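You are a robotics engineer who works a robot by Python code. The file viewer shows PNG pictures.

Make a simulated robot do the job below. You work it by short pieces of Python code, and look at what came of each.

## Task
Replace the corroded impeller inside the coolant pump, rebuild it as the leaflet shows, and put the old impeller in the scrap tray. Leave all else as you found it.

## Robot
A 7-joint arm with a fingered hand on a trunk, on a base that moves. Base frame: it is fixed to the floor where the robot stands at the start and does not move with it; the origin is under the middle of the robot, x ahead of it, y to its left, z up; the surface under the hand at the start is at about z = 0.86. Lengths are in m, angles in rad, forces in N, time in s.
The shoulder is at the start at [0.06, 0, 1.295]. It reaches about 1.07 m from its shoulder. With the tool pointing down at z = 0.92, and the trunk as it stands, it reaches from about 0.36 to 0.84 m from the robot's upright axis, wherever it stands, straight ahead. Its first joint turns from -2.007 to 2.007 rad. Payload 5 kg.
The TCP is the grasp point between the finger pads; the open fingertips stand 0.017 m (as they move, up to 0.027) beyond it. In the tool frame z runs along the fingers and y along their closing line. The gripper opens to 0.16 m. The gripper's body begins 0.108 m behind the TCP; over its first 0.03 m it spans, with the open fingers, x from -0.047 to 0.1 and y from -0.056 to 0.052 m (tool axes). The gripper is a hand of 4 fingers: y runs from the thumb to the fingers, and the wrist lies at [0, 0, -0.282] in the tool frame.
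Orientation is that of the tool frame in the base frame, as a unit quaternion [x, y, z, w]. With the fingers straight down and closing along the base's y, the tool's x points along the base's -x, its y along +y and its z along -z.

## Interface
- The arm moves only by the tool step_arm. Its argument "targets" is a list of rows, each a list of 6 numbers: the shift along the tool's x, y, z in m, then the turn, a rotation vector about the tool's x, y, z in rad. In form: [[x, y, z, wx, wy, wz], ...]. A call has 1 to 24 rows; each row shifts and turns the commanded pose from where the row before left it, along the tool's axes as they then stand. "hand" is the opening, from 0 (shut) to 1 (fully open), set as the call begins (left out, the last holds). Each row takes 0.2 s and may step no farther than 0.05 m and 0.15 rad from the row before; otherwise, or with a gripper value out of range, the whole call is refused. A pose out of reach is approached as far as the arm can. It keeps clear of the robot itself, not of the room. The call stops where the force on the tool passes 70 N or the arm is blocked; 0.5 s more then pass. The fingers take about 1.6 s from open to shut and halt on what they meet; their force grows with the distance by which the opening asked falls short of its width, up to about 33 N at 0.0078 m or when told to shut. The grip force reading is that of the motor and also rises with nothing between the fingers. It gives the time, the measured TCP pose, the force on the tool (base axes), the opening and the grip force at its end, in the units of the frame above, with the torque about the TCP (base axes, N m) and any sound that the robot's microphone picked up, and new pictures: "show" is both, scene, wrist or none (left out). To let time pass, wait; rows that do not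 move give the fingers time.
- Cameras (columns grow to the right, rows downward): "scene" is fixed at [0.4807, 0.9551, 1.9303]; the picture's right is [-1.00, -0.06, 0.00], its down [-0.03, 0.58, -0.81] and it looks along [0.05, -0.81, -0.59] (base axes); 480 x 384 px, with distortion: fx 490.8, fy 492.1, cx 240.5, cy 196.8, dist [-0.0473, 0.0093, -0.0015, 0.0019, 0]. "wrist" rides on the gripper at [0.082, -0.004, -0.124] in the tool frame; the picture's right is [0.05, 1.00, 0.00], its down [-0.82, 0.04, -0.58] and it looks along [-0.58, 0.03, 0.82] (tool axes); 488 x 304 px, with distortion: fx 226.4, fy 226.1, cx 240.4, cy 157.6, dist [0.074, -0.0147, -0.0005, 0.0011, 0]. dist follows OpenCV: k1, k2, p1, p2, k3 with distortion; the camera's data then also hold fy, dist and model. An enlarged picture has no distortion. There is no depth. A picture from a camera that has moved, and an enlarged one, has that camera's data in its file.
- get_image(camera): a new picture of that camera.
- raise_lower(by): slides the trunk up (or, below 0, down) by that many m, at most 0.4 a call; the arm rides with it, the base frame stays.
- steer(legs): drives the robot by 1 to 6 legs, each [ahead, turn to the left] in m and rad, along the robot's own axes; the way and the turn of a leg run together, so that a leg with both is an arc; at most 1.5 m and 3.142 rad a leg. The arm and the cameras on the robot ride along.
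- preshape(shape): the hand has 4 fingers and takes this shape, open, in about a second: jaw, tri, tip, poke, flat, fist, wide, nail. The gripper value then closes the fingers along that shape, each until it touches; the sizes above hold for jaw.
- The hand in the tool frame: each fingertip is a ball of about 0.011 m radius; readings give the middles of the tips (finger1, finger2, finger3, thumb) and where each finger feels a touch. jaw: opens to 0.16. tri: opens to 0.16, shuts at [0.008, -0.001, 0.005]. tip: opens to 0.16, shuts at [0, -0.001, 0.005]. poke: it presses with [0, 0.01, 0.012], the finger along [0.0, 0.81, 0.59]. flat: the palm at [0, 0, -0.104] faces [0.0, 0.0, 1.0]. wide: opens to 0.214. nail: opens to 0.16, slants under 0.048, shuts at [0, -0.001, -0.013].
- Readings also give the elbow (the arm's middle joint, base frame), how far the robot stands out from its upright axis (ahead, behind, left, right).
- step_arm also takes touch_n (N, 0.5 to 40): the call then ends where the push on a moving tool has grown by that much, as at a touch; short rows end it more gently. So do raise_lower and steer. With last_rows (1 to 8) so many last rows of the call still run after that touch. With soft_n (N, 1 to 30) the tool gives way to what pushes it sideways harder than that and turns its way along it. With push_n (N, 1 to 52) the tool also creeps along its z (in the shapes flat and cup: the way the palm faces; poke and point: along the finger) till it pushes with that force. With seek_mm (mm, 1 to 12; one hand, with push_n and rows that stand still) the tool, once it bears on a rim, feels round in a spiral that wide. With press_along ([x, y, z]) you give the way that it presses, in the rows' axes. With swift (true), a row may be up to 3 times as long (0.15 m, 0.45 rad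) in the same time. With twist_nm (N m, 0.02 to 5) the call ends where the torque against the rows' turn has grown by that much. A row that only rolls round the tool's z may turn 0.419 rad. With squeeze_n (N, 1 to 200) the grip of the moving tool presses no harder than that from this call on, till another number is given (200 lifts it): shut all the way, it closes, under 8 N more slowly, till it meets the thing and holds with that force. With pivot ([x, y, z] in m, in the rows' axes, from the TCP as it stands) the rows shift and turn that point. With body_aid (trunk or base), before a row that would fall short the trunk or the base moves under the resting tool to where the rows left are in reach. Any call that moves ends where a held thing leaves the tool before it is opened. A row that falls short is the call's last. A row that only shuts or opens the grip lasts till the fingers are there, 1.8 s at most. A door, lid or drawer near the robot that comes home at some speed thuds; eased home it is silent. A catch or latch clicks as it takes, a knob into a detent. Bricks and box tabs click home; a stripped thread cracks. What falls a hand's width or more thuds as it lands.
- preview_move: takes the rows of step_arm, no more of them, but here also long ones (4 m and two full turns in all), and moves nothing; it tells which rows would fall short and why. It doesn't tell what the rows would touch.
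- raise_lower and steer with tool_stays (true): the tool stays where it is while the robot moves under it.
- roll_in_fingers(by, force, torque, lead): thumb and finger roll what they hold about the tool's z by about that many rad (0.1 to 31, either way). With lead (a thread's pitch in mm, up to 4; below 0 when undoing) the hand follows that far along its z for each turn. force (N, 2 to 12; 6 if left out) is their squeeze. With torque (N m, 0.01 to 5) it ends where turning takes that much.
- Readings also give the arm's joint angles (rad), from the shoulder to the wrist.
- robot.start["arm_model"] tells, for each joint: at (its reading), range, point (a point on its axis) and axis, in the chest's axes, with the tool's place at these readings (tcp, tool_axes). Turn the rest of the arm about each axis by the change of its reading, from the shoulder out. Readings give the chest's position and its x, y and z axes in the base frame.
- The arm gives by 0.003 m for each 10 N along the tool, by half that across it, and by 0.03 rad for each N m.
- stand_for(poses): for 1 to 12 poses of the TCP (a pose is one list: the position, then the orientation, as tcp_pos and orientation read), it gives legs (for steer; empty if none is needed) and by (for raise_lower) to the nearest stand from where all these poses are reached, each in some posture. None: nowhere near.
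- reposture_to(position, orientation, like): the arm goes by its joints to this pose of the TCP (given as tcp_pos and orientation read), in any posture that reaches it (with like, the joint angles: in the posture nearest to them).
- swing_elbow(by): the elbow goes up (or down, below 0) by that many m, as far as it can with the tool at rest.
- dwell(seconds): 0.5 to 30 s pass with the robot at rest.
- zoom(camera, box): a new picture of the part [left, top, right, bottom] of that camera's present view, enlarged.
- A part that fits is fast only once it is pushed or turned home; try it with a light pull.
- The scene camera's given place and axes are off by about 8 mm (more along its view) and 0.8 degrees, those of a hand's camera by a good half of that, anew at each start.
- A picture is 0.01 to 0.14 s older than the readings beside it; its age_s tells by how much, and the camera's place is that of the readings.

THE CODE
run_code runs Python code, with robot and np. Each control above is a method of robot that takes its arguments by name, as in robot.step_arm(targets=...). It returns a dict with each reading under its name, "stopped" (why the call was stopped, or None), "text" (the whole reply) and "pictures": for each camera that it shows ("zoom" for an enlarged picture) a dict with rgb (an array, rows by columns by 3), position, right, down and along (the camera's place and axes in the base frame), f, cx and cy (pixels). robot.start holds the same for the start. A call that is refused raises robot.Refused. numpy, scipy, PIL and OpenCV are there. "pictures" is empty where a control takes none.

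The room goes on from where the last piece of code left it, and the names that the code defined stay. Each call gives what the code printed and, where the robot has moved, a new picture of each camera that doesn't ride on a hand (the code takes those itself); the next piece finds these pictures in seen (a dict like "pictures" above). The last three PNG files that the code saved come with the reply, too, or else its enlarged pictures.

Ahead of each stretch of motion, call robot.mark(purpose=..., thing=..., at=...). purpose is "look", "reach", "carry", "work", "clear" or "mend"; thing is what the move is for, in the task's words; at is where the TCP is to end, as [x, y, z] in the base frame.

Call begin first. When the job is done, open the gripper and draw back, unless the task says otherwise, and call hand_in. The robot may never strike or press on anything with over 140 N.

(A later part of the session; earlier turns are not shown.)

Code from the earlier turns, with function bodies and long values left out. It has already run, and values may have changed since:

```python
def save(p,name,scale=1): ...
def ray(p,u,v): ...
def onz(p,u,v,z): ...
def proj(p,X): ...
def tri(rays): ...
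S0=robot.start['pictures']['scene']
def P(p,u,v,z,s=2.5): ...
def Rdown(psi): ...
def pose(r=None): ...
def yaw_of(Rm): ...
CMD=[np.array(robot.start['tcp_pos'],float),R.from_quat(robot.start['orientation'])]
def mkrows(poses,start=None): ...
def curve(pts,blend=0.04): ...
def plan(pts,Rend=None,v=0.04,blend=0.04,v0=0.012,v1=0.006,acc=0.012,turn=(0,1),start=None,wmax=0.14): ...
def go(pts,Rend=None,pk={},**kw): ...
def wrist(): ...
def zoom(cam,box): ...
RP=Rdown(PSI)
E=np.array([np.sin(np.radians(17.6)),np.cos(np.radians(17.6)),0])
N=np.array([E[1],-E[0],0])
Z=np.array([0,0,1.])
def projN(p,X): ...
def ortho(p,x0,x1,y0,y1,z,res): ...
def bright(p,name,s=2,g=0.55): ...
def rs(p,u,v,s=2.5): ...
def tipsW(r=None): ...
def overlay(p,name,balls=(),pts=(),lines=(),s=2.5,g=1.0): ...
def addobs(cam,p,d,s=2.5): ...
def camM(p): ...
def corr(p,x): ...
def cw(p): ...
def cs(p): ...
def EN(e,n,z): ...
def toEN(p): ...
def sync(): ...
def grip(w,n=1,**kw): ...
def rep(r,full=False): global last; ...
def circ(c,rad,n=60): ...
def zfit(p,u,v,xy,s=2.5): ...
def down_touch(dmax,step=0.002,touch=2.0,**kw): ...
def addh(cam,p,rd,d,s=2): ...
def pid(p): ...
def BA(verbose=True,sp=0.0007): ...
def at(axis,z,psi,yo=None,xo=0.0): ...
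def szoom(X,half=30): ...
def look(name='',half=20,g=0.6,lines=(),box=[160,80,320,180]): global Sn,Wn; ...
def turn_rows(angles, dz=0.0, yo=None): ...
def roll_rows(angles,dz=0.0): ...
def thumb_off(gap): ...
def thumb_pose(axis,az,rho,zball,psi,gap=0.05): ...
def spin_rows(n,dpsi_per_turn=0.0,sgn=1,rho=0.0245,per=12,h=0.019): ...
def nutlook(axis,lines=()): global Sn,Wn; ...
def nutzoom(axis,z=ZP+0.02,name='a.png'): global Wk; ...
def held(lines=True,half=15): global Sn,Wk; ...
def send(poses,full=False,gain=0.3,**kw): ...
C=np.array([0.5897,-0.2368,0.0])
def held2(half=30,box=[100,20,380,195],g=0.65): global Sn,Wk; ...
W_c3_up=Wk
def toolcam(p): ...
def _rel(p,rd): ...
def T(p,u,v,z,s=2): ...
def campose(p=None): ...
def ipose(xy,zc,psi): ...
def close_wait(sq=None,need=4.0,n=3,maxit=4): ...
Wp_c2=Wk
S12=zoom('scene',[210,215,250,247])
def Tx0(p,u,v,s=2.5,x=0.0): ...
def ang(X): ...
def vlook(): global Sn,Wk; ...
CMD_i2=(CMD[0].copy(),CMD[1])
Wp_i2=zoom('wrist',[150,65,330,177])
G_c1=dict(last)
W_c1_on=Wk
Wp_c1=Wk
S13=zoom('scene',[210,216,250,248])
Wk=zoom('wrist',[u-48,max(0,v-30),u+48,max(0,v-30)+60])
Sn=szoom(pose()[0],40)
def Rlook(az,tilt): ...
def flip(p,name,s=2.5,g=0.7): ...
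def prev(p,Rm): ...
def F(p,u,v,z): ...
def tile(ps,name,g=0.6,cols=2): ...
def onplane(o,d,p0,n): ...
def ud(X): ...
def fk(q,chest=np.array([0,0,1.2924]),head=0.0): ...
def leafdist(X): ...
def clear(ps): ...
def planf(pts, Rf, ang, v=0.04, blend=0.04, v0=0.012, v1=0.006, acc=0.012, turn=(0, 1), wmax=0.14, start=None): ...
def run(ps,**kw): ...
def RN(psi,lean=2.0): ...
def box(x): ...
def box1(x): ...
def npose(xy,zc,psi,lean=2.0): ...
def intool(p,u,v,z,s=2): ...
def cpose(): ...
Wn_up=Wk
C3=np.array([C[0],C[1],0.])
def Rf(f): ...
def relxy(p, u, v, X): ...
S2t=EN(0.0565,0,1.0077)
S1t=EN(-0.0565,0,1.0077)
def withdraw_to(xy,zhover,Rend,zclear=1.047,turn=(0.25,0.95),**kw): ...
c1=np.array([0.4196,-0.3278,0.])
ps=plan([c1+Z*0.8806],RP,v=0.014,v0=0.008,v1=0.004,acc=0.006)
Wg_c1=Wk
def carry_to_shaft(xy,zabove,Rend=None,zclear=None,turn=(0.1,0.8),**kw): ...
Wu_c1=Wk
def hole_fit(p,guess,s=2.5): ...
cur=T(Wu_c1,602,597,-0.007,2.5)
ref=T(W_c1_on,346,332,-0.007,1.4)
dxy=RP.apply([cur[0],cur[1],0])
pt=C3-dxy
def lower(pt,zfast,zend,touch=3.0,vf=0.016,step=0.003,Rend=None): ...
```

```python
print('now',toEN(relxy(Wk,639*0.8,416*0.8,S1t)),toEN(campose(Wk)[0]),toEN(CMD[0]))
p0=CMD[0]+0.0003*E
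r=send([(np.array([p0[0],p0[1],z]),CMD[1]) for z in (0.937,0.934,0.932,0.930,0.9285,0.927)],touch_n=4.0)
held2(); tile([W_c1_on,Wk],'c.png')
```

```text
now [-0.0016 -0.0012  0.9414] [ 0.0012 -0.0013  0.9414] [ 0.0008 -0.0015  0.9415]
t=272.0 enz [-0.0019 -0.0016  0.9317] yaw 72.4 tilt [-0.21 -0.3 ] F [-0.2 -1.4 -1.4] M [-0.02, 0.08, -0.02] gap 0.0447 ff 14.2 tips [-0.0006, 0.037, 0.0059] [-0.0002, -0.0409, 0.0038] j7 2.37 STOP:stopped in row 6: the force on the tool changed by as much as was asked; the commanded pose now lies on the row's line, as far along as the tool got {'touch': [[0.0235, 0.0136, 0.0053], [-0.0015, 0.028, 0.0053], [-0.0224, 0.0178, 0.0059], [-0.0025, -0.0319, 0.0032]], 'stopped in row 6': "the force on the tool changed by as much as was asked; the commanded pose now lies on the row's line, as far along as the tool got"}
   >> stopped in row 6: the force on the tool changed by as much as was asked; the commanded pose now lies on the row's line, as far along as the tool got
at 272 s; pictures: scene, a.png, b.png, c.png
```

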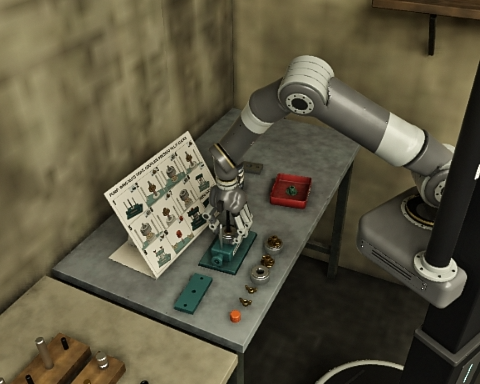

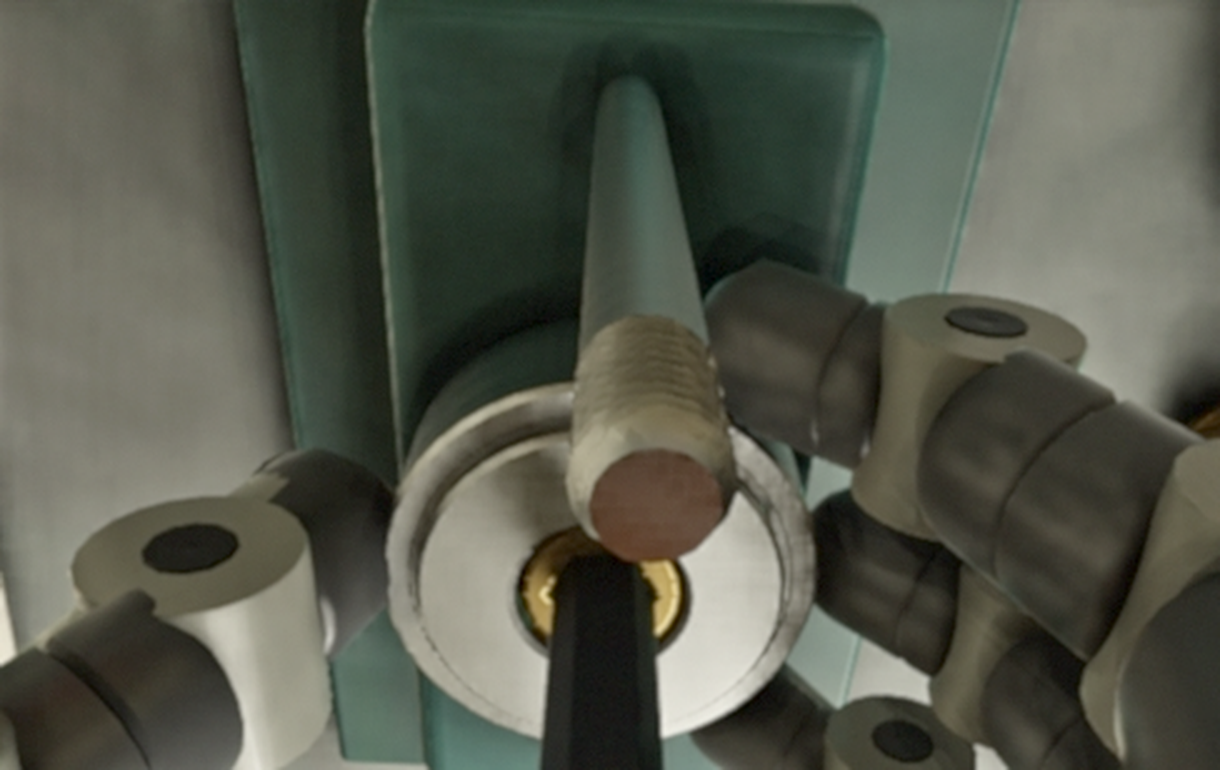

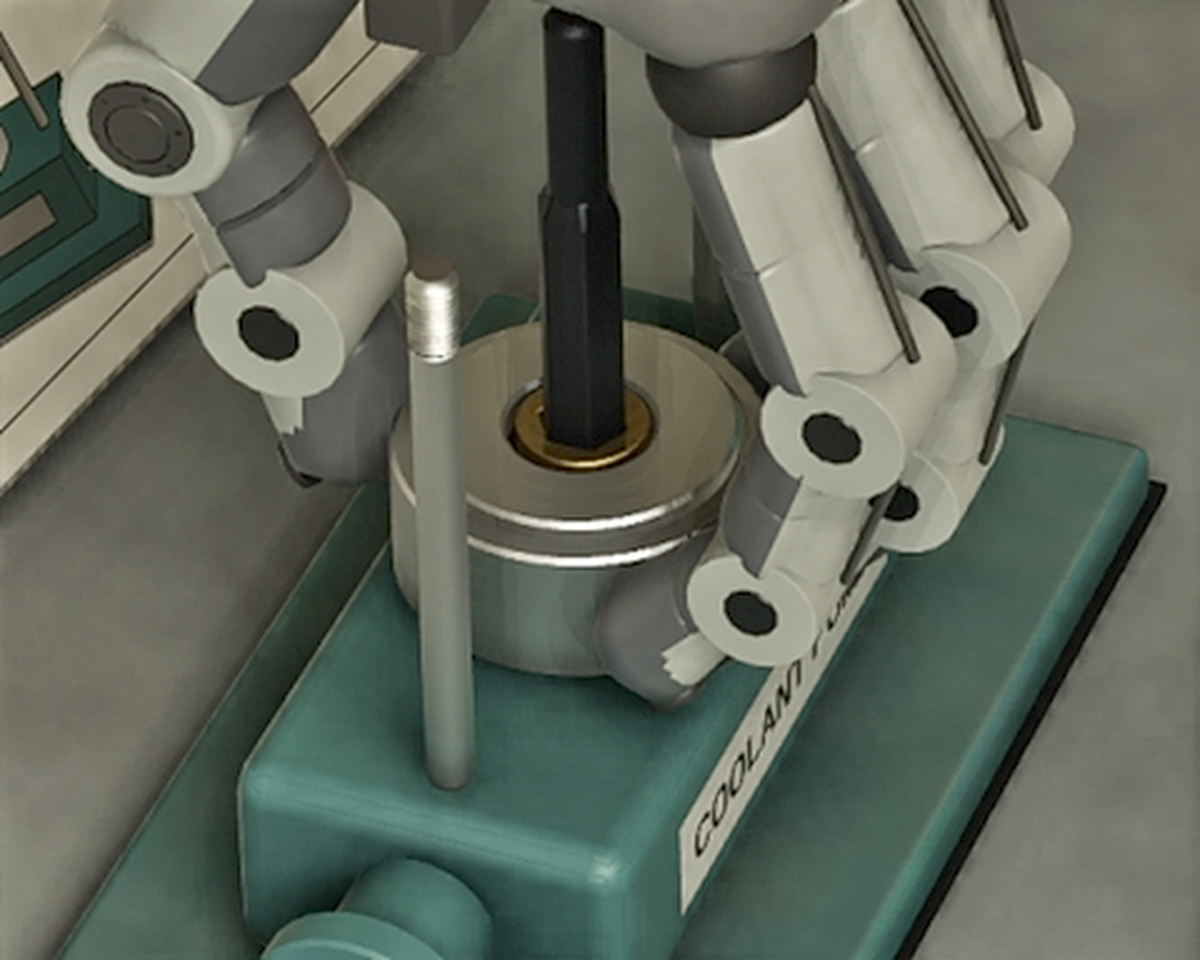

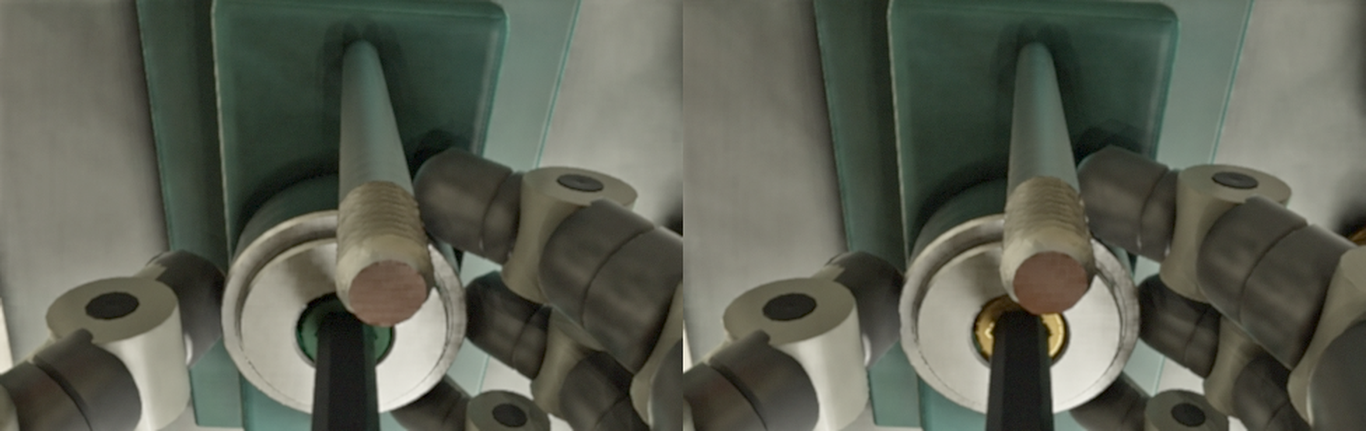

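```python
robot.mark(purpose='clear',thing='casing',at=[float(C[0]),float(C[1]),1.045])
r=grip(0.074,n=3,squeeze_n=200)
def samebox(Sref):
    # the scene box that gave the enlarged picture Sref
    h=240*S0['f']/Sref['f']; c=proj(S0,Sref['position']+Sref['along'])
    return Sref
Sx=szoom(C3+Z*0.93,20)
def warp_to(p,ref):
    # p redrawn in the view of ref (same camera place)
    import cv2
    K=lambda q: np.array([[q['f'],0,q['cx']],[0,q.get('fy',q['f']),q['cy']],[0,0,1]])
    M=lambda q: np.array([q['right'],q['down'],q['along']])
    H=K(ref)@M(ref)@M(p).T@np.linalg.inv(K(p))
    o=dict(ref); o['rgb']=cv2.warpPerspective(p['rgb'],H,ref['rgb'].shape[1::-1],flags=cv2.INTER_CUBIC); return o
tile([warp_to(S12,Sx),Sx],'c.png',g=0.7)
held2()
```

```text
t=273.6 enz [-0.0002 -0.0014  0.9303] yaw 72.6 tilt [-0.12 -0.23] F [-0.1 -0.3 -0.2] M [0.04, -0.01, -0.01] gap 0.0747 ff 0.0 tips [-0.0001, 0.0479, 0.0058] [0.0001, -0.0504, 0.004] j7 2.36  {}
at 274 s; pictures: scene, c.png, a.png, b.png
```

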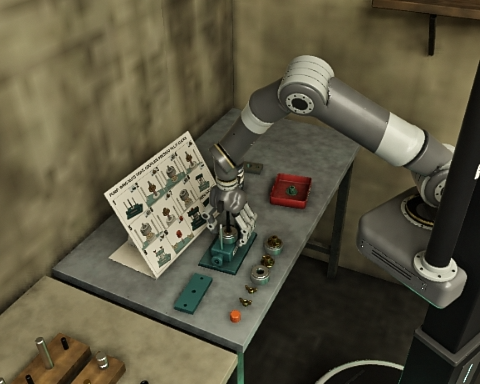

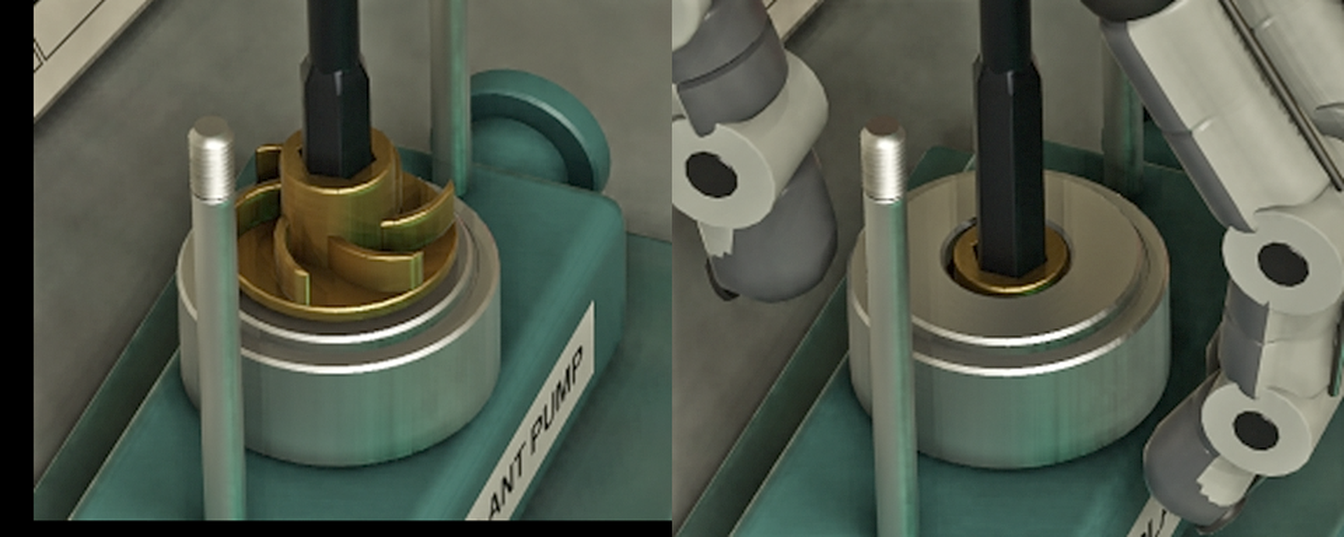

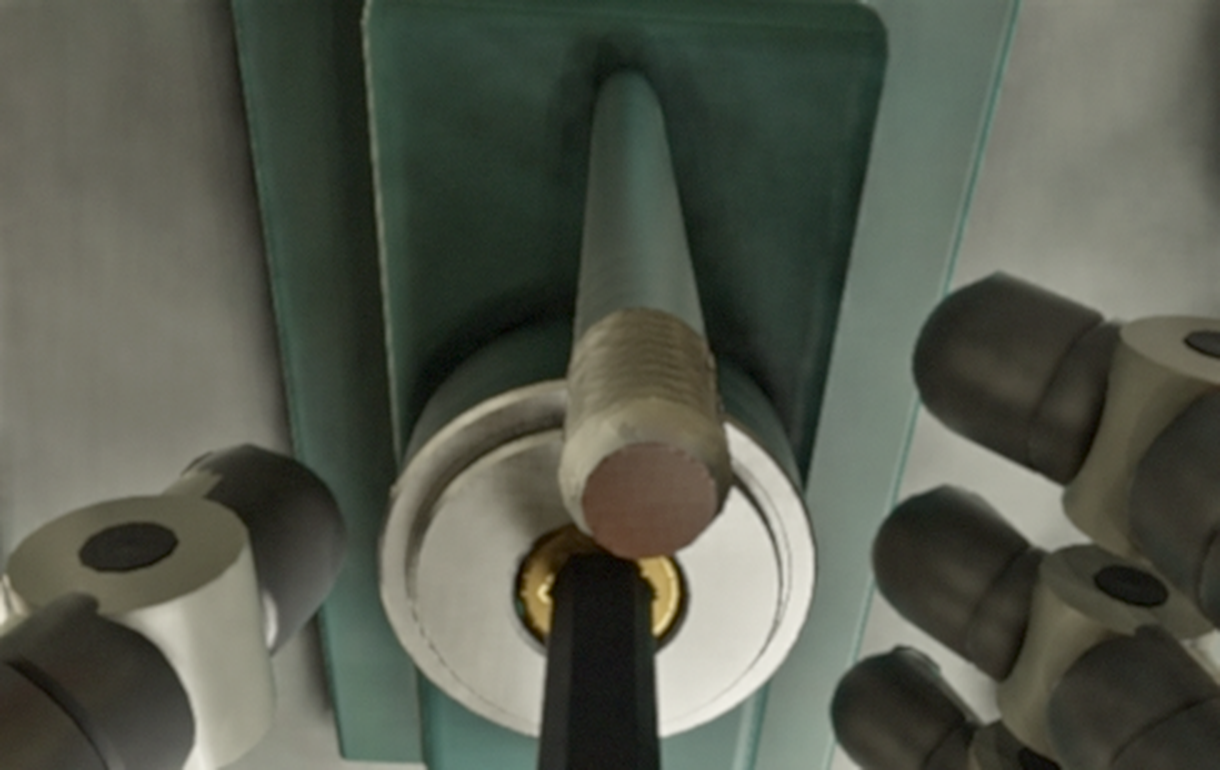

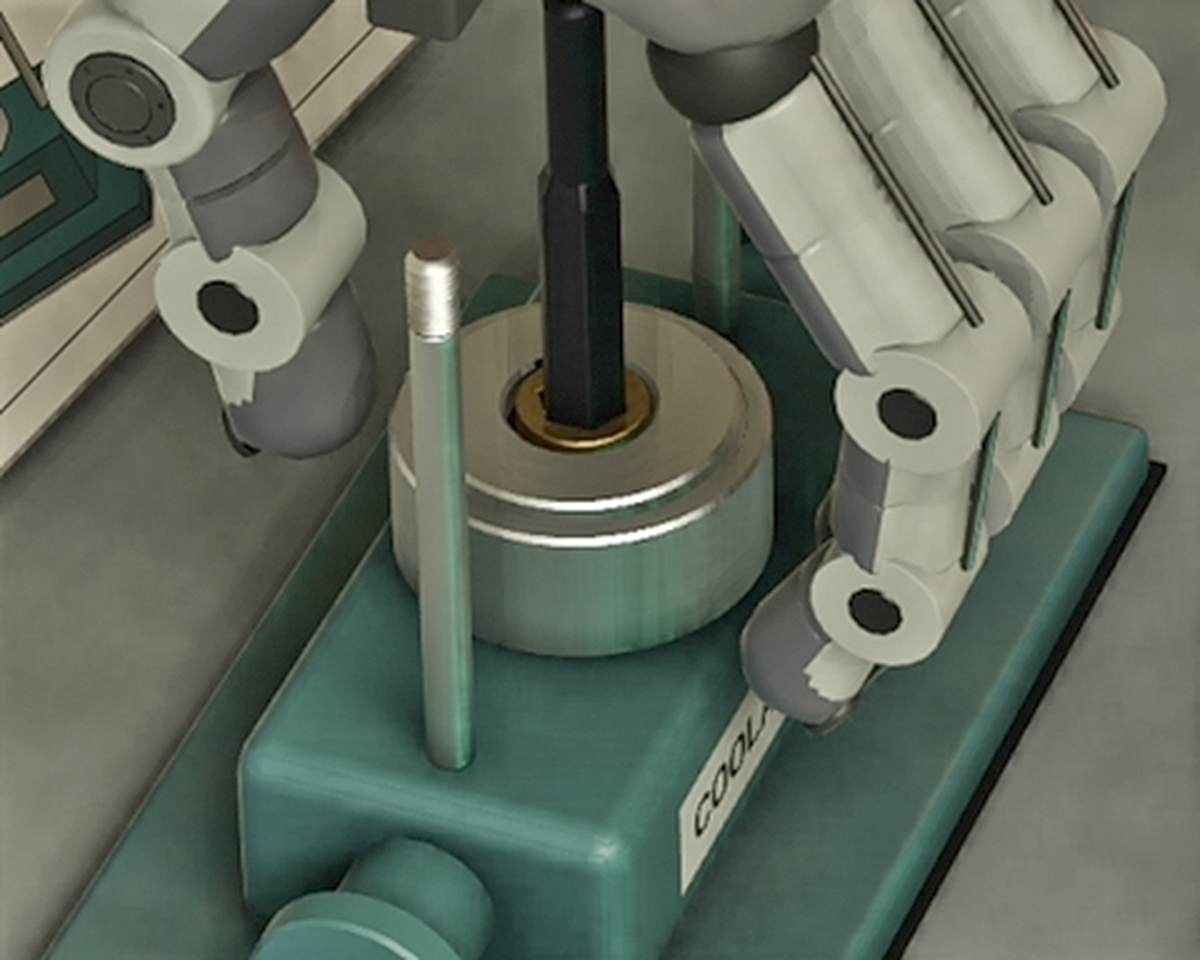

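```python
robot.mark(purpose='reach',thing='impeller',at=[0.4455,-0.2456,0.9046])
pi2=CMD_i2[0]*[1,1,0]; Ri2=Rdown(np.radians(41.4))
r=withdraw_to(pi2,0.975,Ri2)
rep(robot.preshape(shape='tip'))
ps=plan([pi2+Z*0.9046],Ri2,v=0.011,v0=0.008,v1=0.004,acc=0.006); print(len(ps))
r=send(ps,hand=0.058/0.16,squeeze_n=200)
held(); bright(Wp_i2,'c.png',2,0.6)
```

```text
t=276.0 enz [-0.0501 -0.134   0.9739] yaw 41.0 tilt [0.23 0.11] F [ 0.6 -0.2 -0.4] M [0.06, 0.0, -0.01] gap 0.0746 ff 0.0 tips [-0.0001, 0.0479, 0.0058] [-0.0004, -0.0501, 0.0041] j7 2.59  {}
t=276.9 enz [-0.0499 -0.134   0.9739] yaw 41.0 tilt [0.07 0.09] F [ 0.2  0.3 -0.9] M [-0.01, 0.02, 0.03] gap 0.1602 ff 0.0 tips [-0.0001, 0.0898, 0.0071] [0.0008, -0.0927, 0.0052] j7 2.59  {}
7
t=278.8 enz [-0.0506 -0.1343  0.9031] yaw 41.6 tilt [0.16 0.02] F [ 0.4  0.4 -0.4] M [0.02, 0.0, 0.0] gap 0.0646 ff 13.0 tips [-0.0003, 0.0409, 0.0059] [0.0001, -0.0481, 0.0044] j7 2.48  {}
at 279 s; pictures: scene, a.png, b.png, c.png
```

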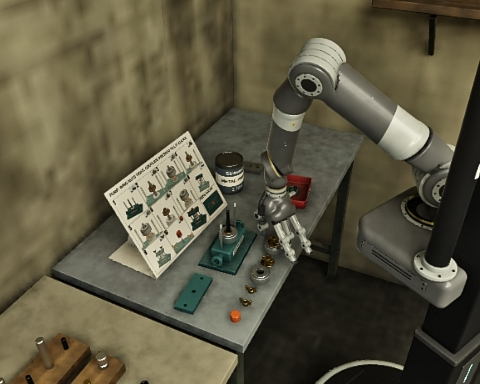

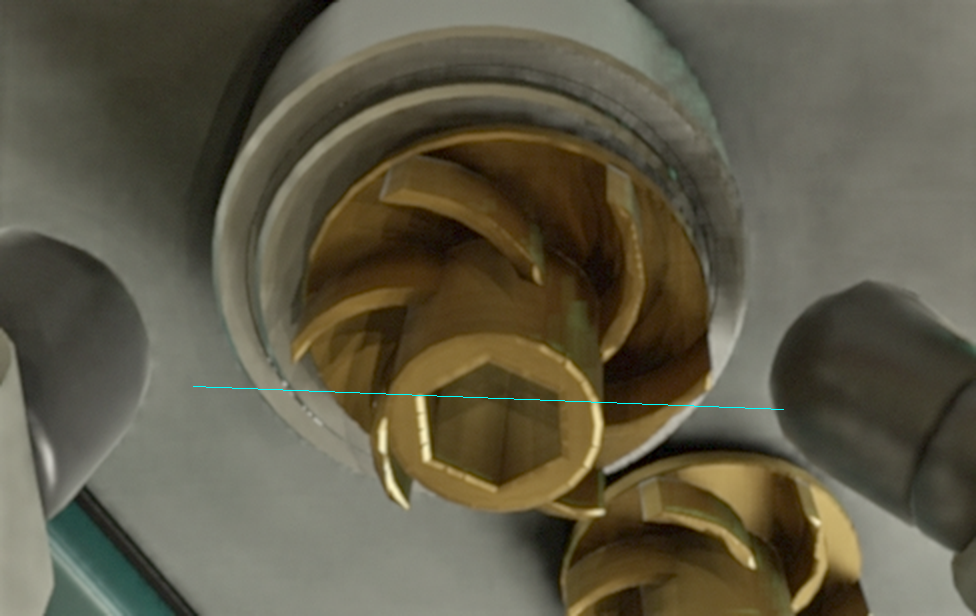

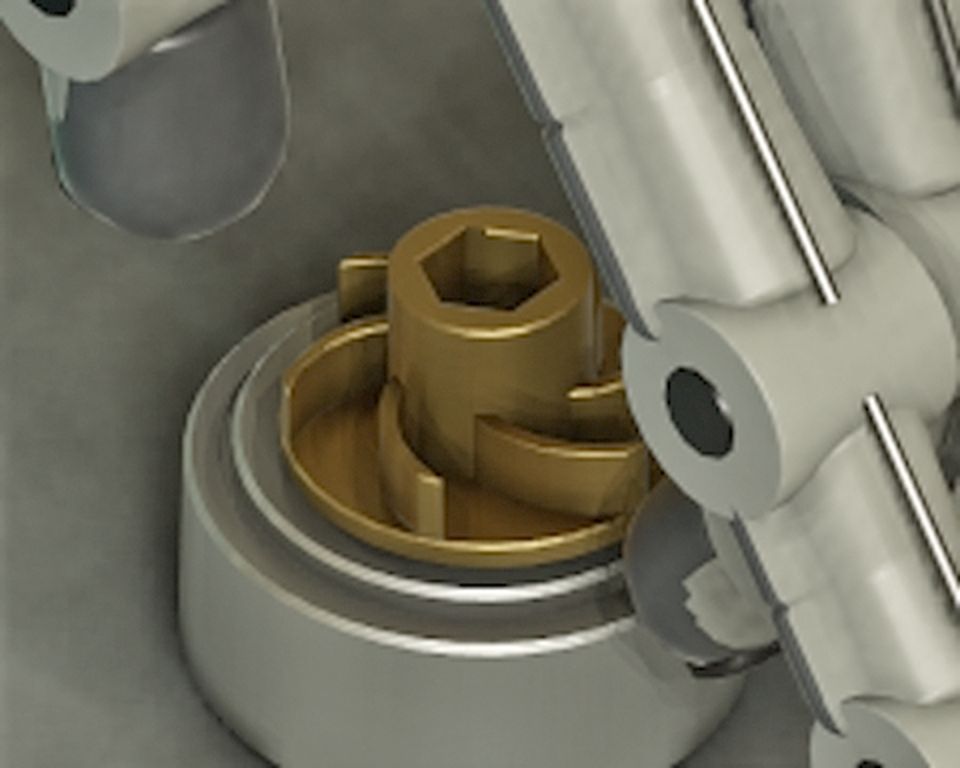

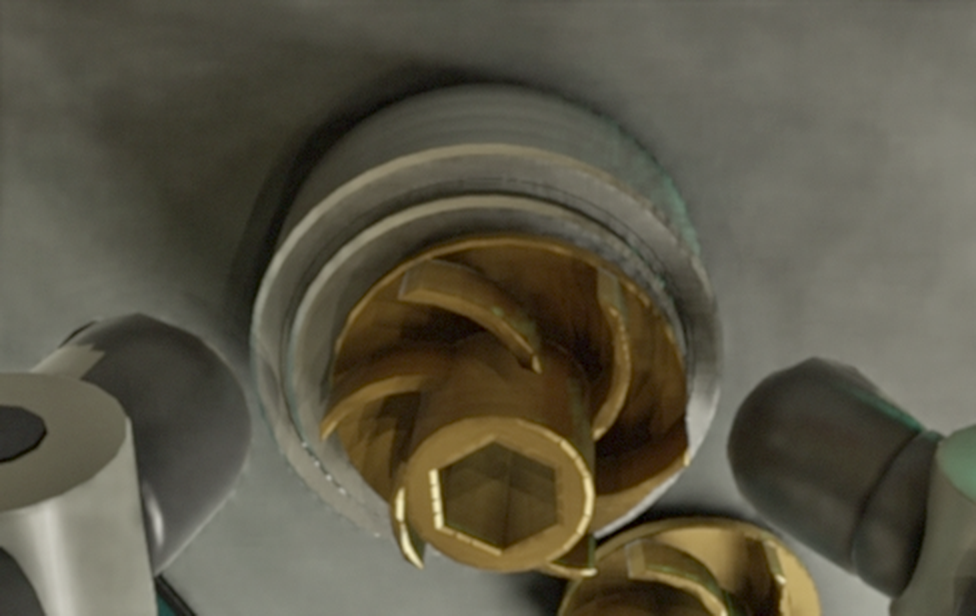

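```python
def disc_in_tool(p,pts,s=2,rad=0.0222):
    # fits the disc's top rim (pixels pts) with a level circle of known radius; gives its centre in the tool frame
    from scipy.optimize import least_squares
    def f(c): return [np.linalg.norm(T(p,u,v,c[2],s)[:2]-c[:2])-rad for u,v in pts]
    return least_squares(f,[0,0,0.016]).x
print('rim now',disc_in_tool(Wk,[(500,126),(300,300),(712,300),(350,188),(660,195)]))
print('rim new',disc_in_tool(Wn_up,[(495,127),(296,290),(696,295),(345,188),(645,191)]))
a_=T(Wk,496,422,-0.0052); b_=T(Wp_i2,500,495,-0.0049); print(a_,b_,campose(Wk)[0],CMD[0])
dx=float(np.clip(a_[0]-0.0,-0.002,0.002))
r=send([(CMD[0]+CMD[1].apply([dx,0,0]),CMD[1])],hand=0.0,squeeze_n=12)
r=close_wait(12,need=8,n=1)
held(); Wg_i2=Wk
```

```text
rim now [0.0024 0.0016 0.0133]
rim new [0.0006 0.0007 0.0173]
[ 0.0019  0.0007 -0.0052] [ 0.0004  0.0012 -0.0049] [ 0.4471 -0.244   0.9031] [ 0.4458 -0.2453  0.9042]
t=279.6 enz [-0.0516 -0.1354  0.9035] yaw 41.6 tilt [0.16 0.02] F [0.6 0.  0.5] M [0.01, 0.01, -0.05] gap 0.0433 ff 0.1 tips [-0.0007, 0.0296, 0.0066] [0.0, -0.0381, 0.0042] j7 2.47  {}
t=280.4 enz [-0.0512 -0.1353  0.9033] yaw 41.6 tilt [ 0.09 -0.07] F [-0.2 -0.7  0. ] M [0.0, -0.01, 0.03] gap 0.0379 ff 12.3 tips [-0.0002, 0.0276, 0.0062] [0.0004, -0.0335, 0.004] j7 2.47  {'touch': [None, [0.0015, 0.0188, 0.0063], None, [-0.0007, -0.024, 0.0059]]}
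at 280 s; pictures: scene, a.png, b.png
```

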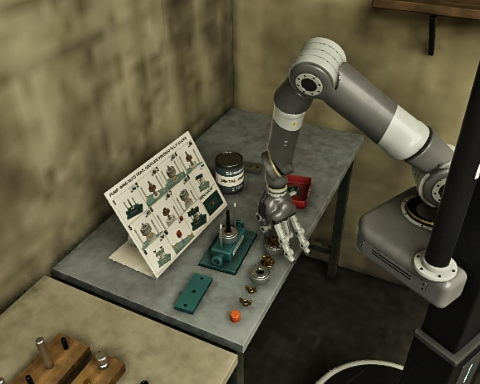

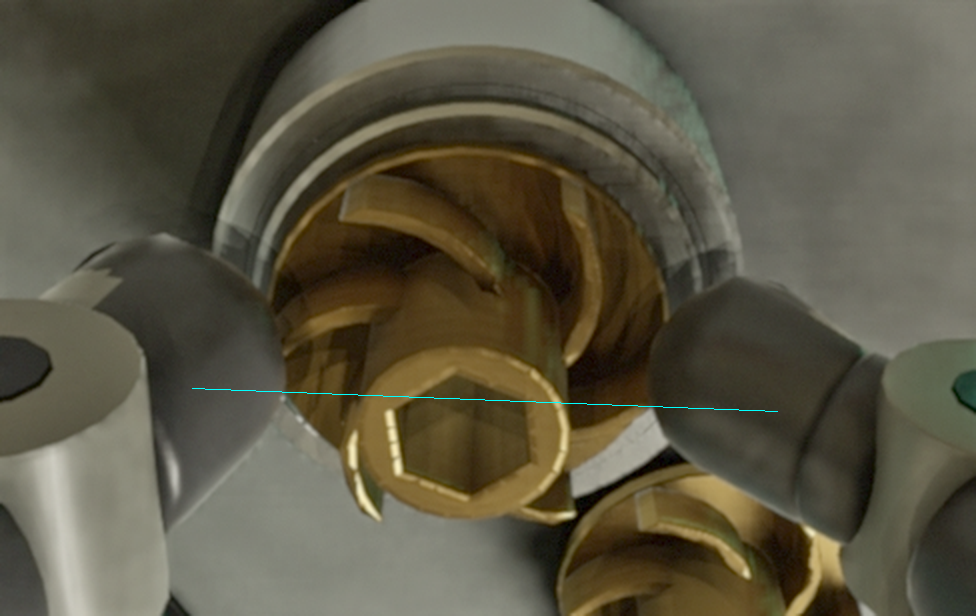

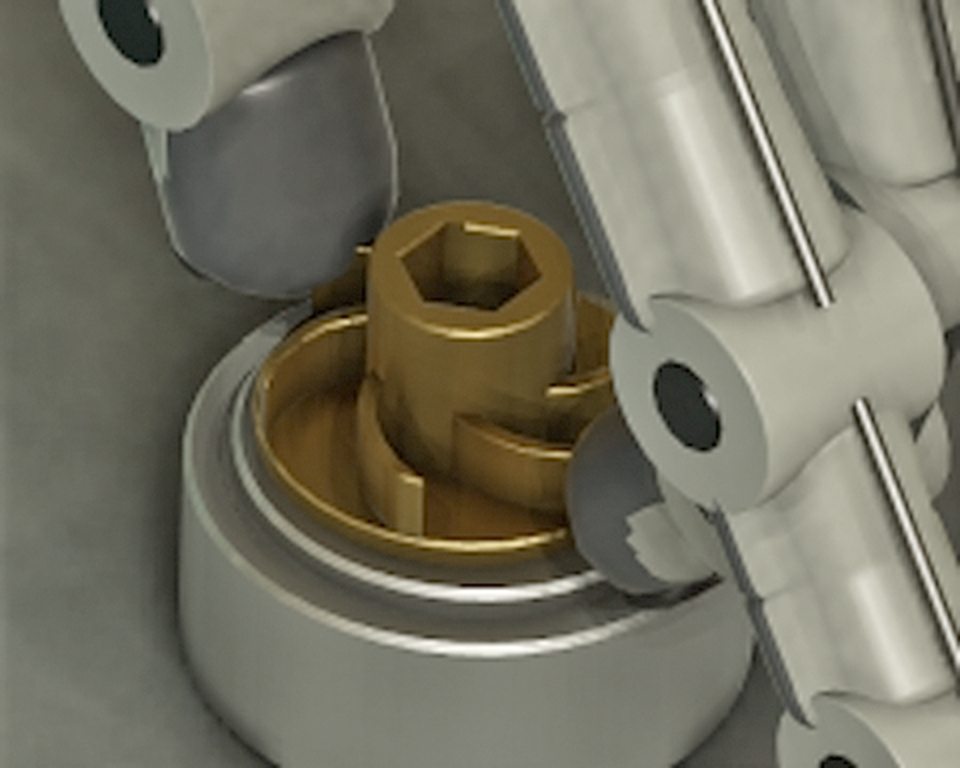

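```python
def hexinfo(p,corners,z):
    Q=np.array([T(p,u,v,z) for u,v in corners]); c=Q.mean(0)
    a=np.degrees(np.angle(np.mean(np.exp(6j*np.arctan2(Q[:,1]-c[1],Q[:,0]-c[0]))))/6)
    return c,a,np.linalg.norm(Q-c,axis=1).mean()
c_,a_,r_=hexinfo(Wk,[(456,368),(525,400),(530,465),(470,499),(398,475),(392,408)],-0.0057); print(c_,a_,r_)
print(hexinfo(Wn_up,[(491,361),(557,392),(559,455),(494,484),(428,455),(426,392)],-0.0012))
psi2=42.4+a_; Ri=Rdown(np.radians(psi2)); pn=C3-Ri.apply([c_[0],c_[1],0]); print(psi2,toEN(pn+Z))
robot.mark(purpose='carry',thing='impeller',at=[float(pn[0]),float(pn[1]),0.953])
r=carry_to_shaft(pn,1.040,Ri)
held()
```

```text
[ 0.0003 -0.0026 -0.0057] -7.0872025232017295 0.007711711998313421
(array([-0.0011,  0.0005, -0.0012]), np.float64(-3.405073919638022), np.float64(0.00764848772143625))
35.312797476798266 [ 0.0018 -0.0019  1.    ]
t=282.9 enz [ 0.0032 -0.0032  1.04  ] yaw 35.3 tilt [-0.07 -0.09] F [ 0.5  0.8 -0.5] M [0.01, 0.0, 0.02] gap 0.0377 ff 11.7 tips [0.0001, 0.0259, 0.0058] [0.0004, -0.0335, 0.004] j7 2.80  {'touch': [None, [0.0005, 0.0188, 0.0057], None, [-0.0011, -0.0237, 0.0066]]}
at 283 s; pictures: scene, a.png, b.png
```

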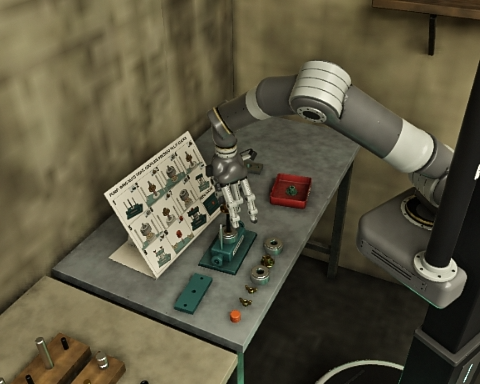

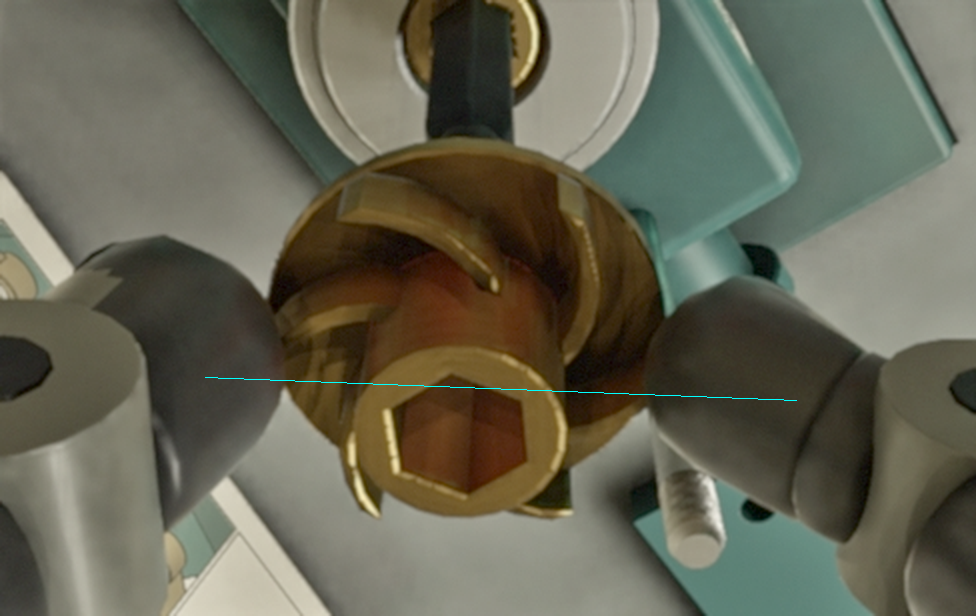

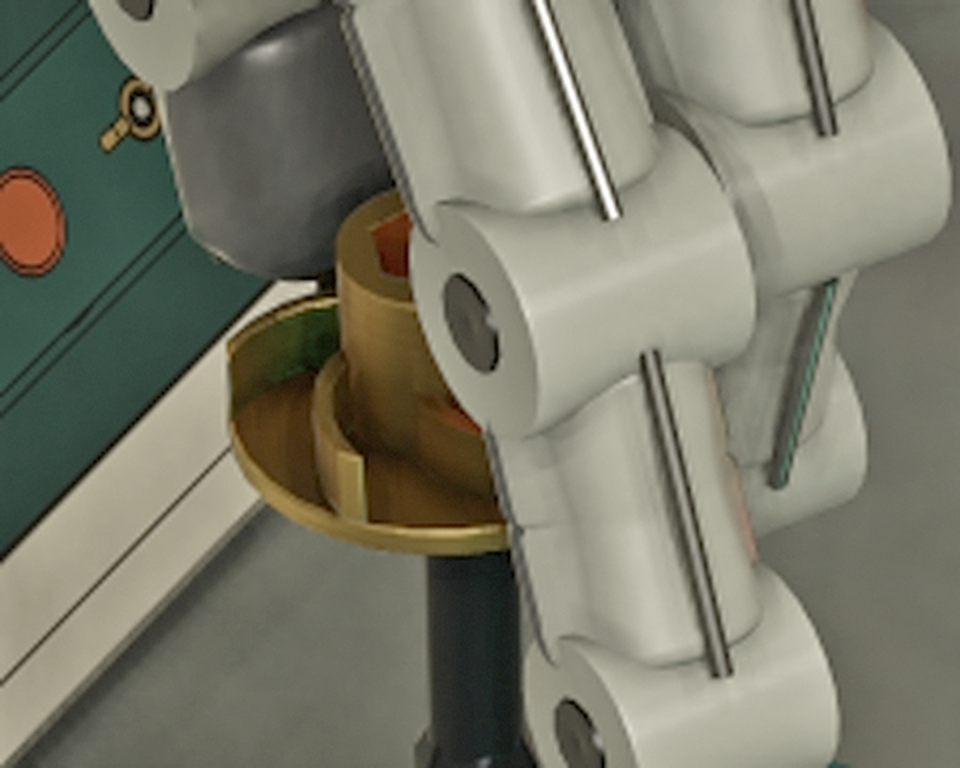

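```python
q=relxy(Wk,695,550,S2t); print('by stud',toEN(q),'read',toEN(campose(Wk)[0]),'cmd',toEN(CMD[0]))
rim=disc_in_tool(Wk,[(465,137),(270,300),(664,300),(315,200),(615,203)]); print('rim',rim,'hub',T(Wk,461,431,rim[2]-0.0195))
hubc=P(cw(Wk),476,38,0.9344,2); print('lower hub',toEN(hubc))
print('axis of impeller',toEN(q+CMD[1].apply([rim[0],rim[1],0])))
s_=cs(Sn); 
for X in (C3+Z*1.0157,C3+Z*0.99,C3+Z*1.025): print(((proj(s_,X)+.5)*2).round(0))
```

```text
by stud [ 0.0026 -0.0019  1.0402] read [ 0.0037 -0.0011  1.0402] cmd [ 0.0022 -0.0023  1.04  ]
rim [-0.0014 -0.0025  0.019 ] hub [-0.0026 -0.0027 -0.0005]
lower hub [ 0.0013 -0.0005  0.9344]
axis of impeller [0.0022 0.0008 1.0402]
[470. 461.]
[476. 665.]
[468. 386.]
at 283 s; pictures: none, as the robot has not moved
```

```python
p0=CMD[0]-0.002*E-0.0009*N
zs=[1.037]+list(np.linspace(1.037,0.958,17)[1:])+[0.955,0.953,0.951,0.9495]
r=send([(np.array([p0[0],p0[1],z]),CMD[1]) for z in zs],touch_n=4.0)
held()
```

```text
t=287.5 enz [ 0.0008 -0.0038  0.9556] yaw 35.3 tilt [-0.07 -0.09] F [ 0.6 -0.2  1.4] M [-0.06, -0.01, 0.02] gap 0.0372 ff 12.0 tips [-0.0001, 0.0262, 0.0061] [0.0004, -0.0335, 0.004] j7 2.76 STOP:stopped in row 21: the force on the tool changed by as much as was asked; the commanded pose now lies on the row's line, as far along as the tool got {'touch': [None, [0.0014, 0.0185, 0.0058], None, [-0.0009, -0.0233, 0.0058]], 'stopped in row 21': "the force on the tool changed by as much as was asked; the commanded pose now lies on the row's line, as far along as the tool got"}
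   >> stopped in row 21: the force on the tool changed by as much as was asked; the commanded pose now lies on the row's line, as far along as the tool got
at 287 s; pictures: scene, a.png, b.png
```

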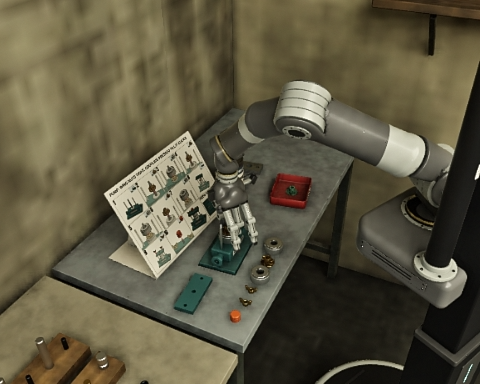

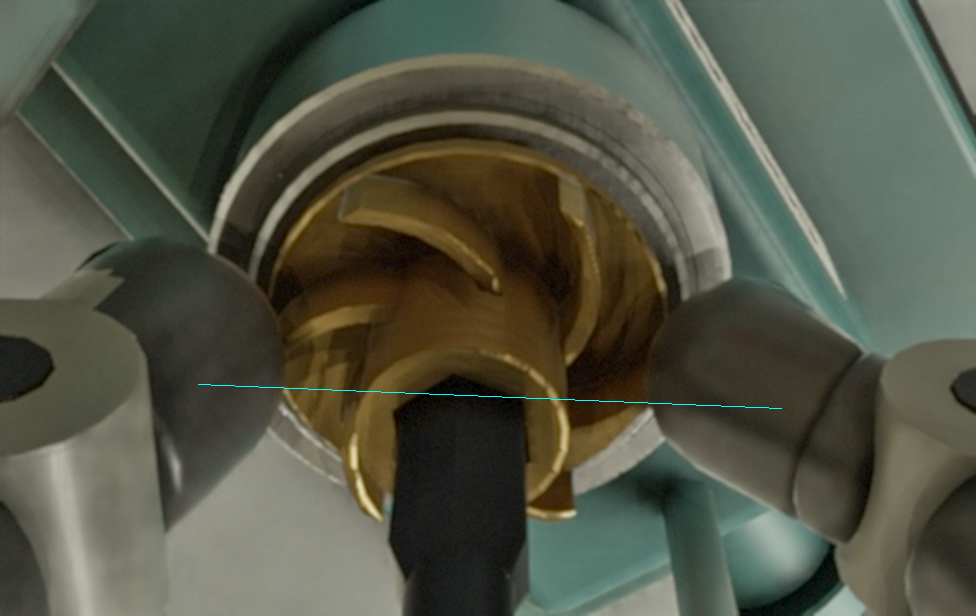

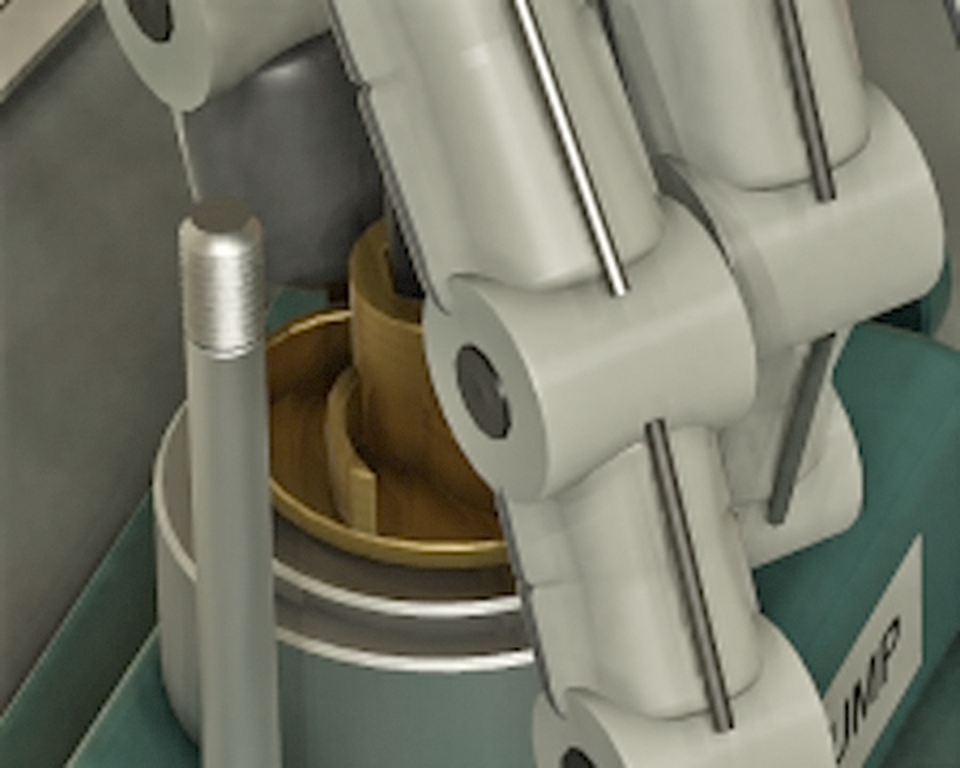

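```python
robot.mark(purpose='clear',thing='impeller',at=[float(C[0]),float(C[1]),1.05])
r=grip(0.056,n=3,squeeze_n=200)
robot.mark(purpose='reach',thing='casing',at=[0.4454,-0.2454,0.8806])
c2=np.array([0.4454,-0.2454,0.])
r=withdraw_to(c2,0.965,RP,turn=(0.3,0.95))
Sx=szoom(C3+Z*0.93,20); tile([warp_to(S12,Sx),Sx],'c.png',g=0.7)
rep(robot.preshape(shape='jaw'))
ps=plan([c2+Z*0.8806],RP,v=0.014,v0=0.008,v1=0.004,acc=0.006)
r=send(ps,hand=0.074/0.16,squeeze_n=200)
held2(); print(r['elbow'],r['joint angles'])
tile([Wp_c2,Wk],'b.png')
```

```text
t=289.2 enz [ 0.0009 -0.0037  0.9551] yaw 35.3 tilt [-0.07 -0.09] F [-0.2 -0.1  0.4] M [-0.03, -0.03, -0.02] gap 0.0562 ff 0.0 tips [0.0016, 0.0388, 0.006] [0.0002, -0.0408, 0.0036] j7 2.76  {}
t=291.4 enz [-0.0523 -0.1328  0.9633] yaw 72.5 tilt [-0.14  0.19] F [-0.7  0.7 -0.1] M [0.02, -0.01, -0.02] gap 0.0562 ff 0.1 tips [0.0016, 0.0388, 0.006] [0.0002, -0.0408, 0.0036] j7 2.01  {}
t=292.3 enz [-0.0519 -0.1325  0.9637] yaw 72.3 tilt [-0.14  0.18] F [ 0.4 -0.5  0.7] M [-0.04, -0.04, 0.01] gap 0.1594 ff 0.1 tips [-0.0003, 0.0883, 0.0075] [0.0007, -0.0903, 0.0056] j7 2.01  {}
t=294.2 enz [-0.051  -0.135   0.8803] yaw 72.3 tilt [-0.16  0.02] F [ 0.5 -0.1  0.1] M [-0.03, -0.01, -0.03] gap 0.0724 ff 0.0 tips [0.0002, 0.0449, 0.0055] [-0.0002, -0.0511, 0.0035] j7 1.88  {}
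[0.3885, -0.0727, 1.5127] [-0.805, 0.876, -0.494, 2.122, 0.967, 0.489, 1.876]
at 294 s; pictures: scene, c.png, a.png, b.png
```

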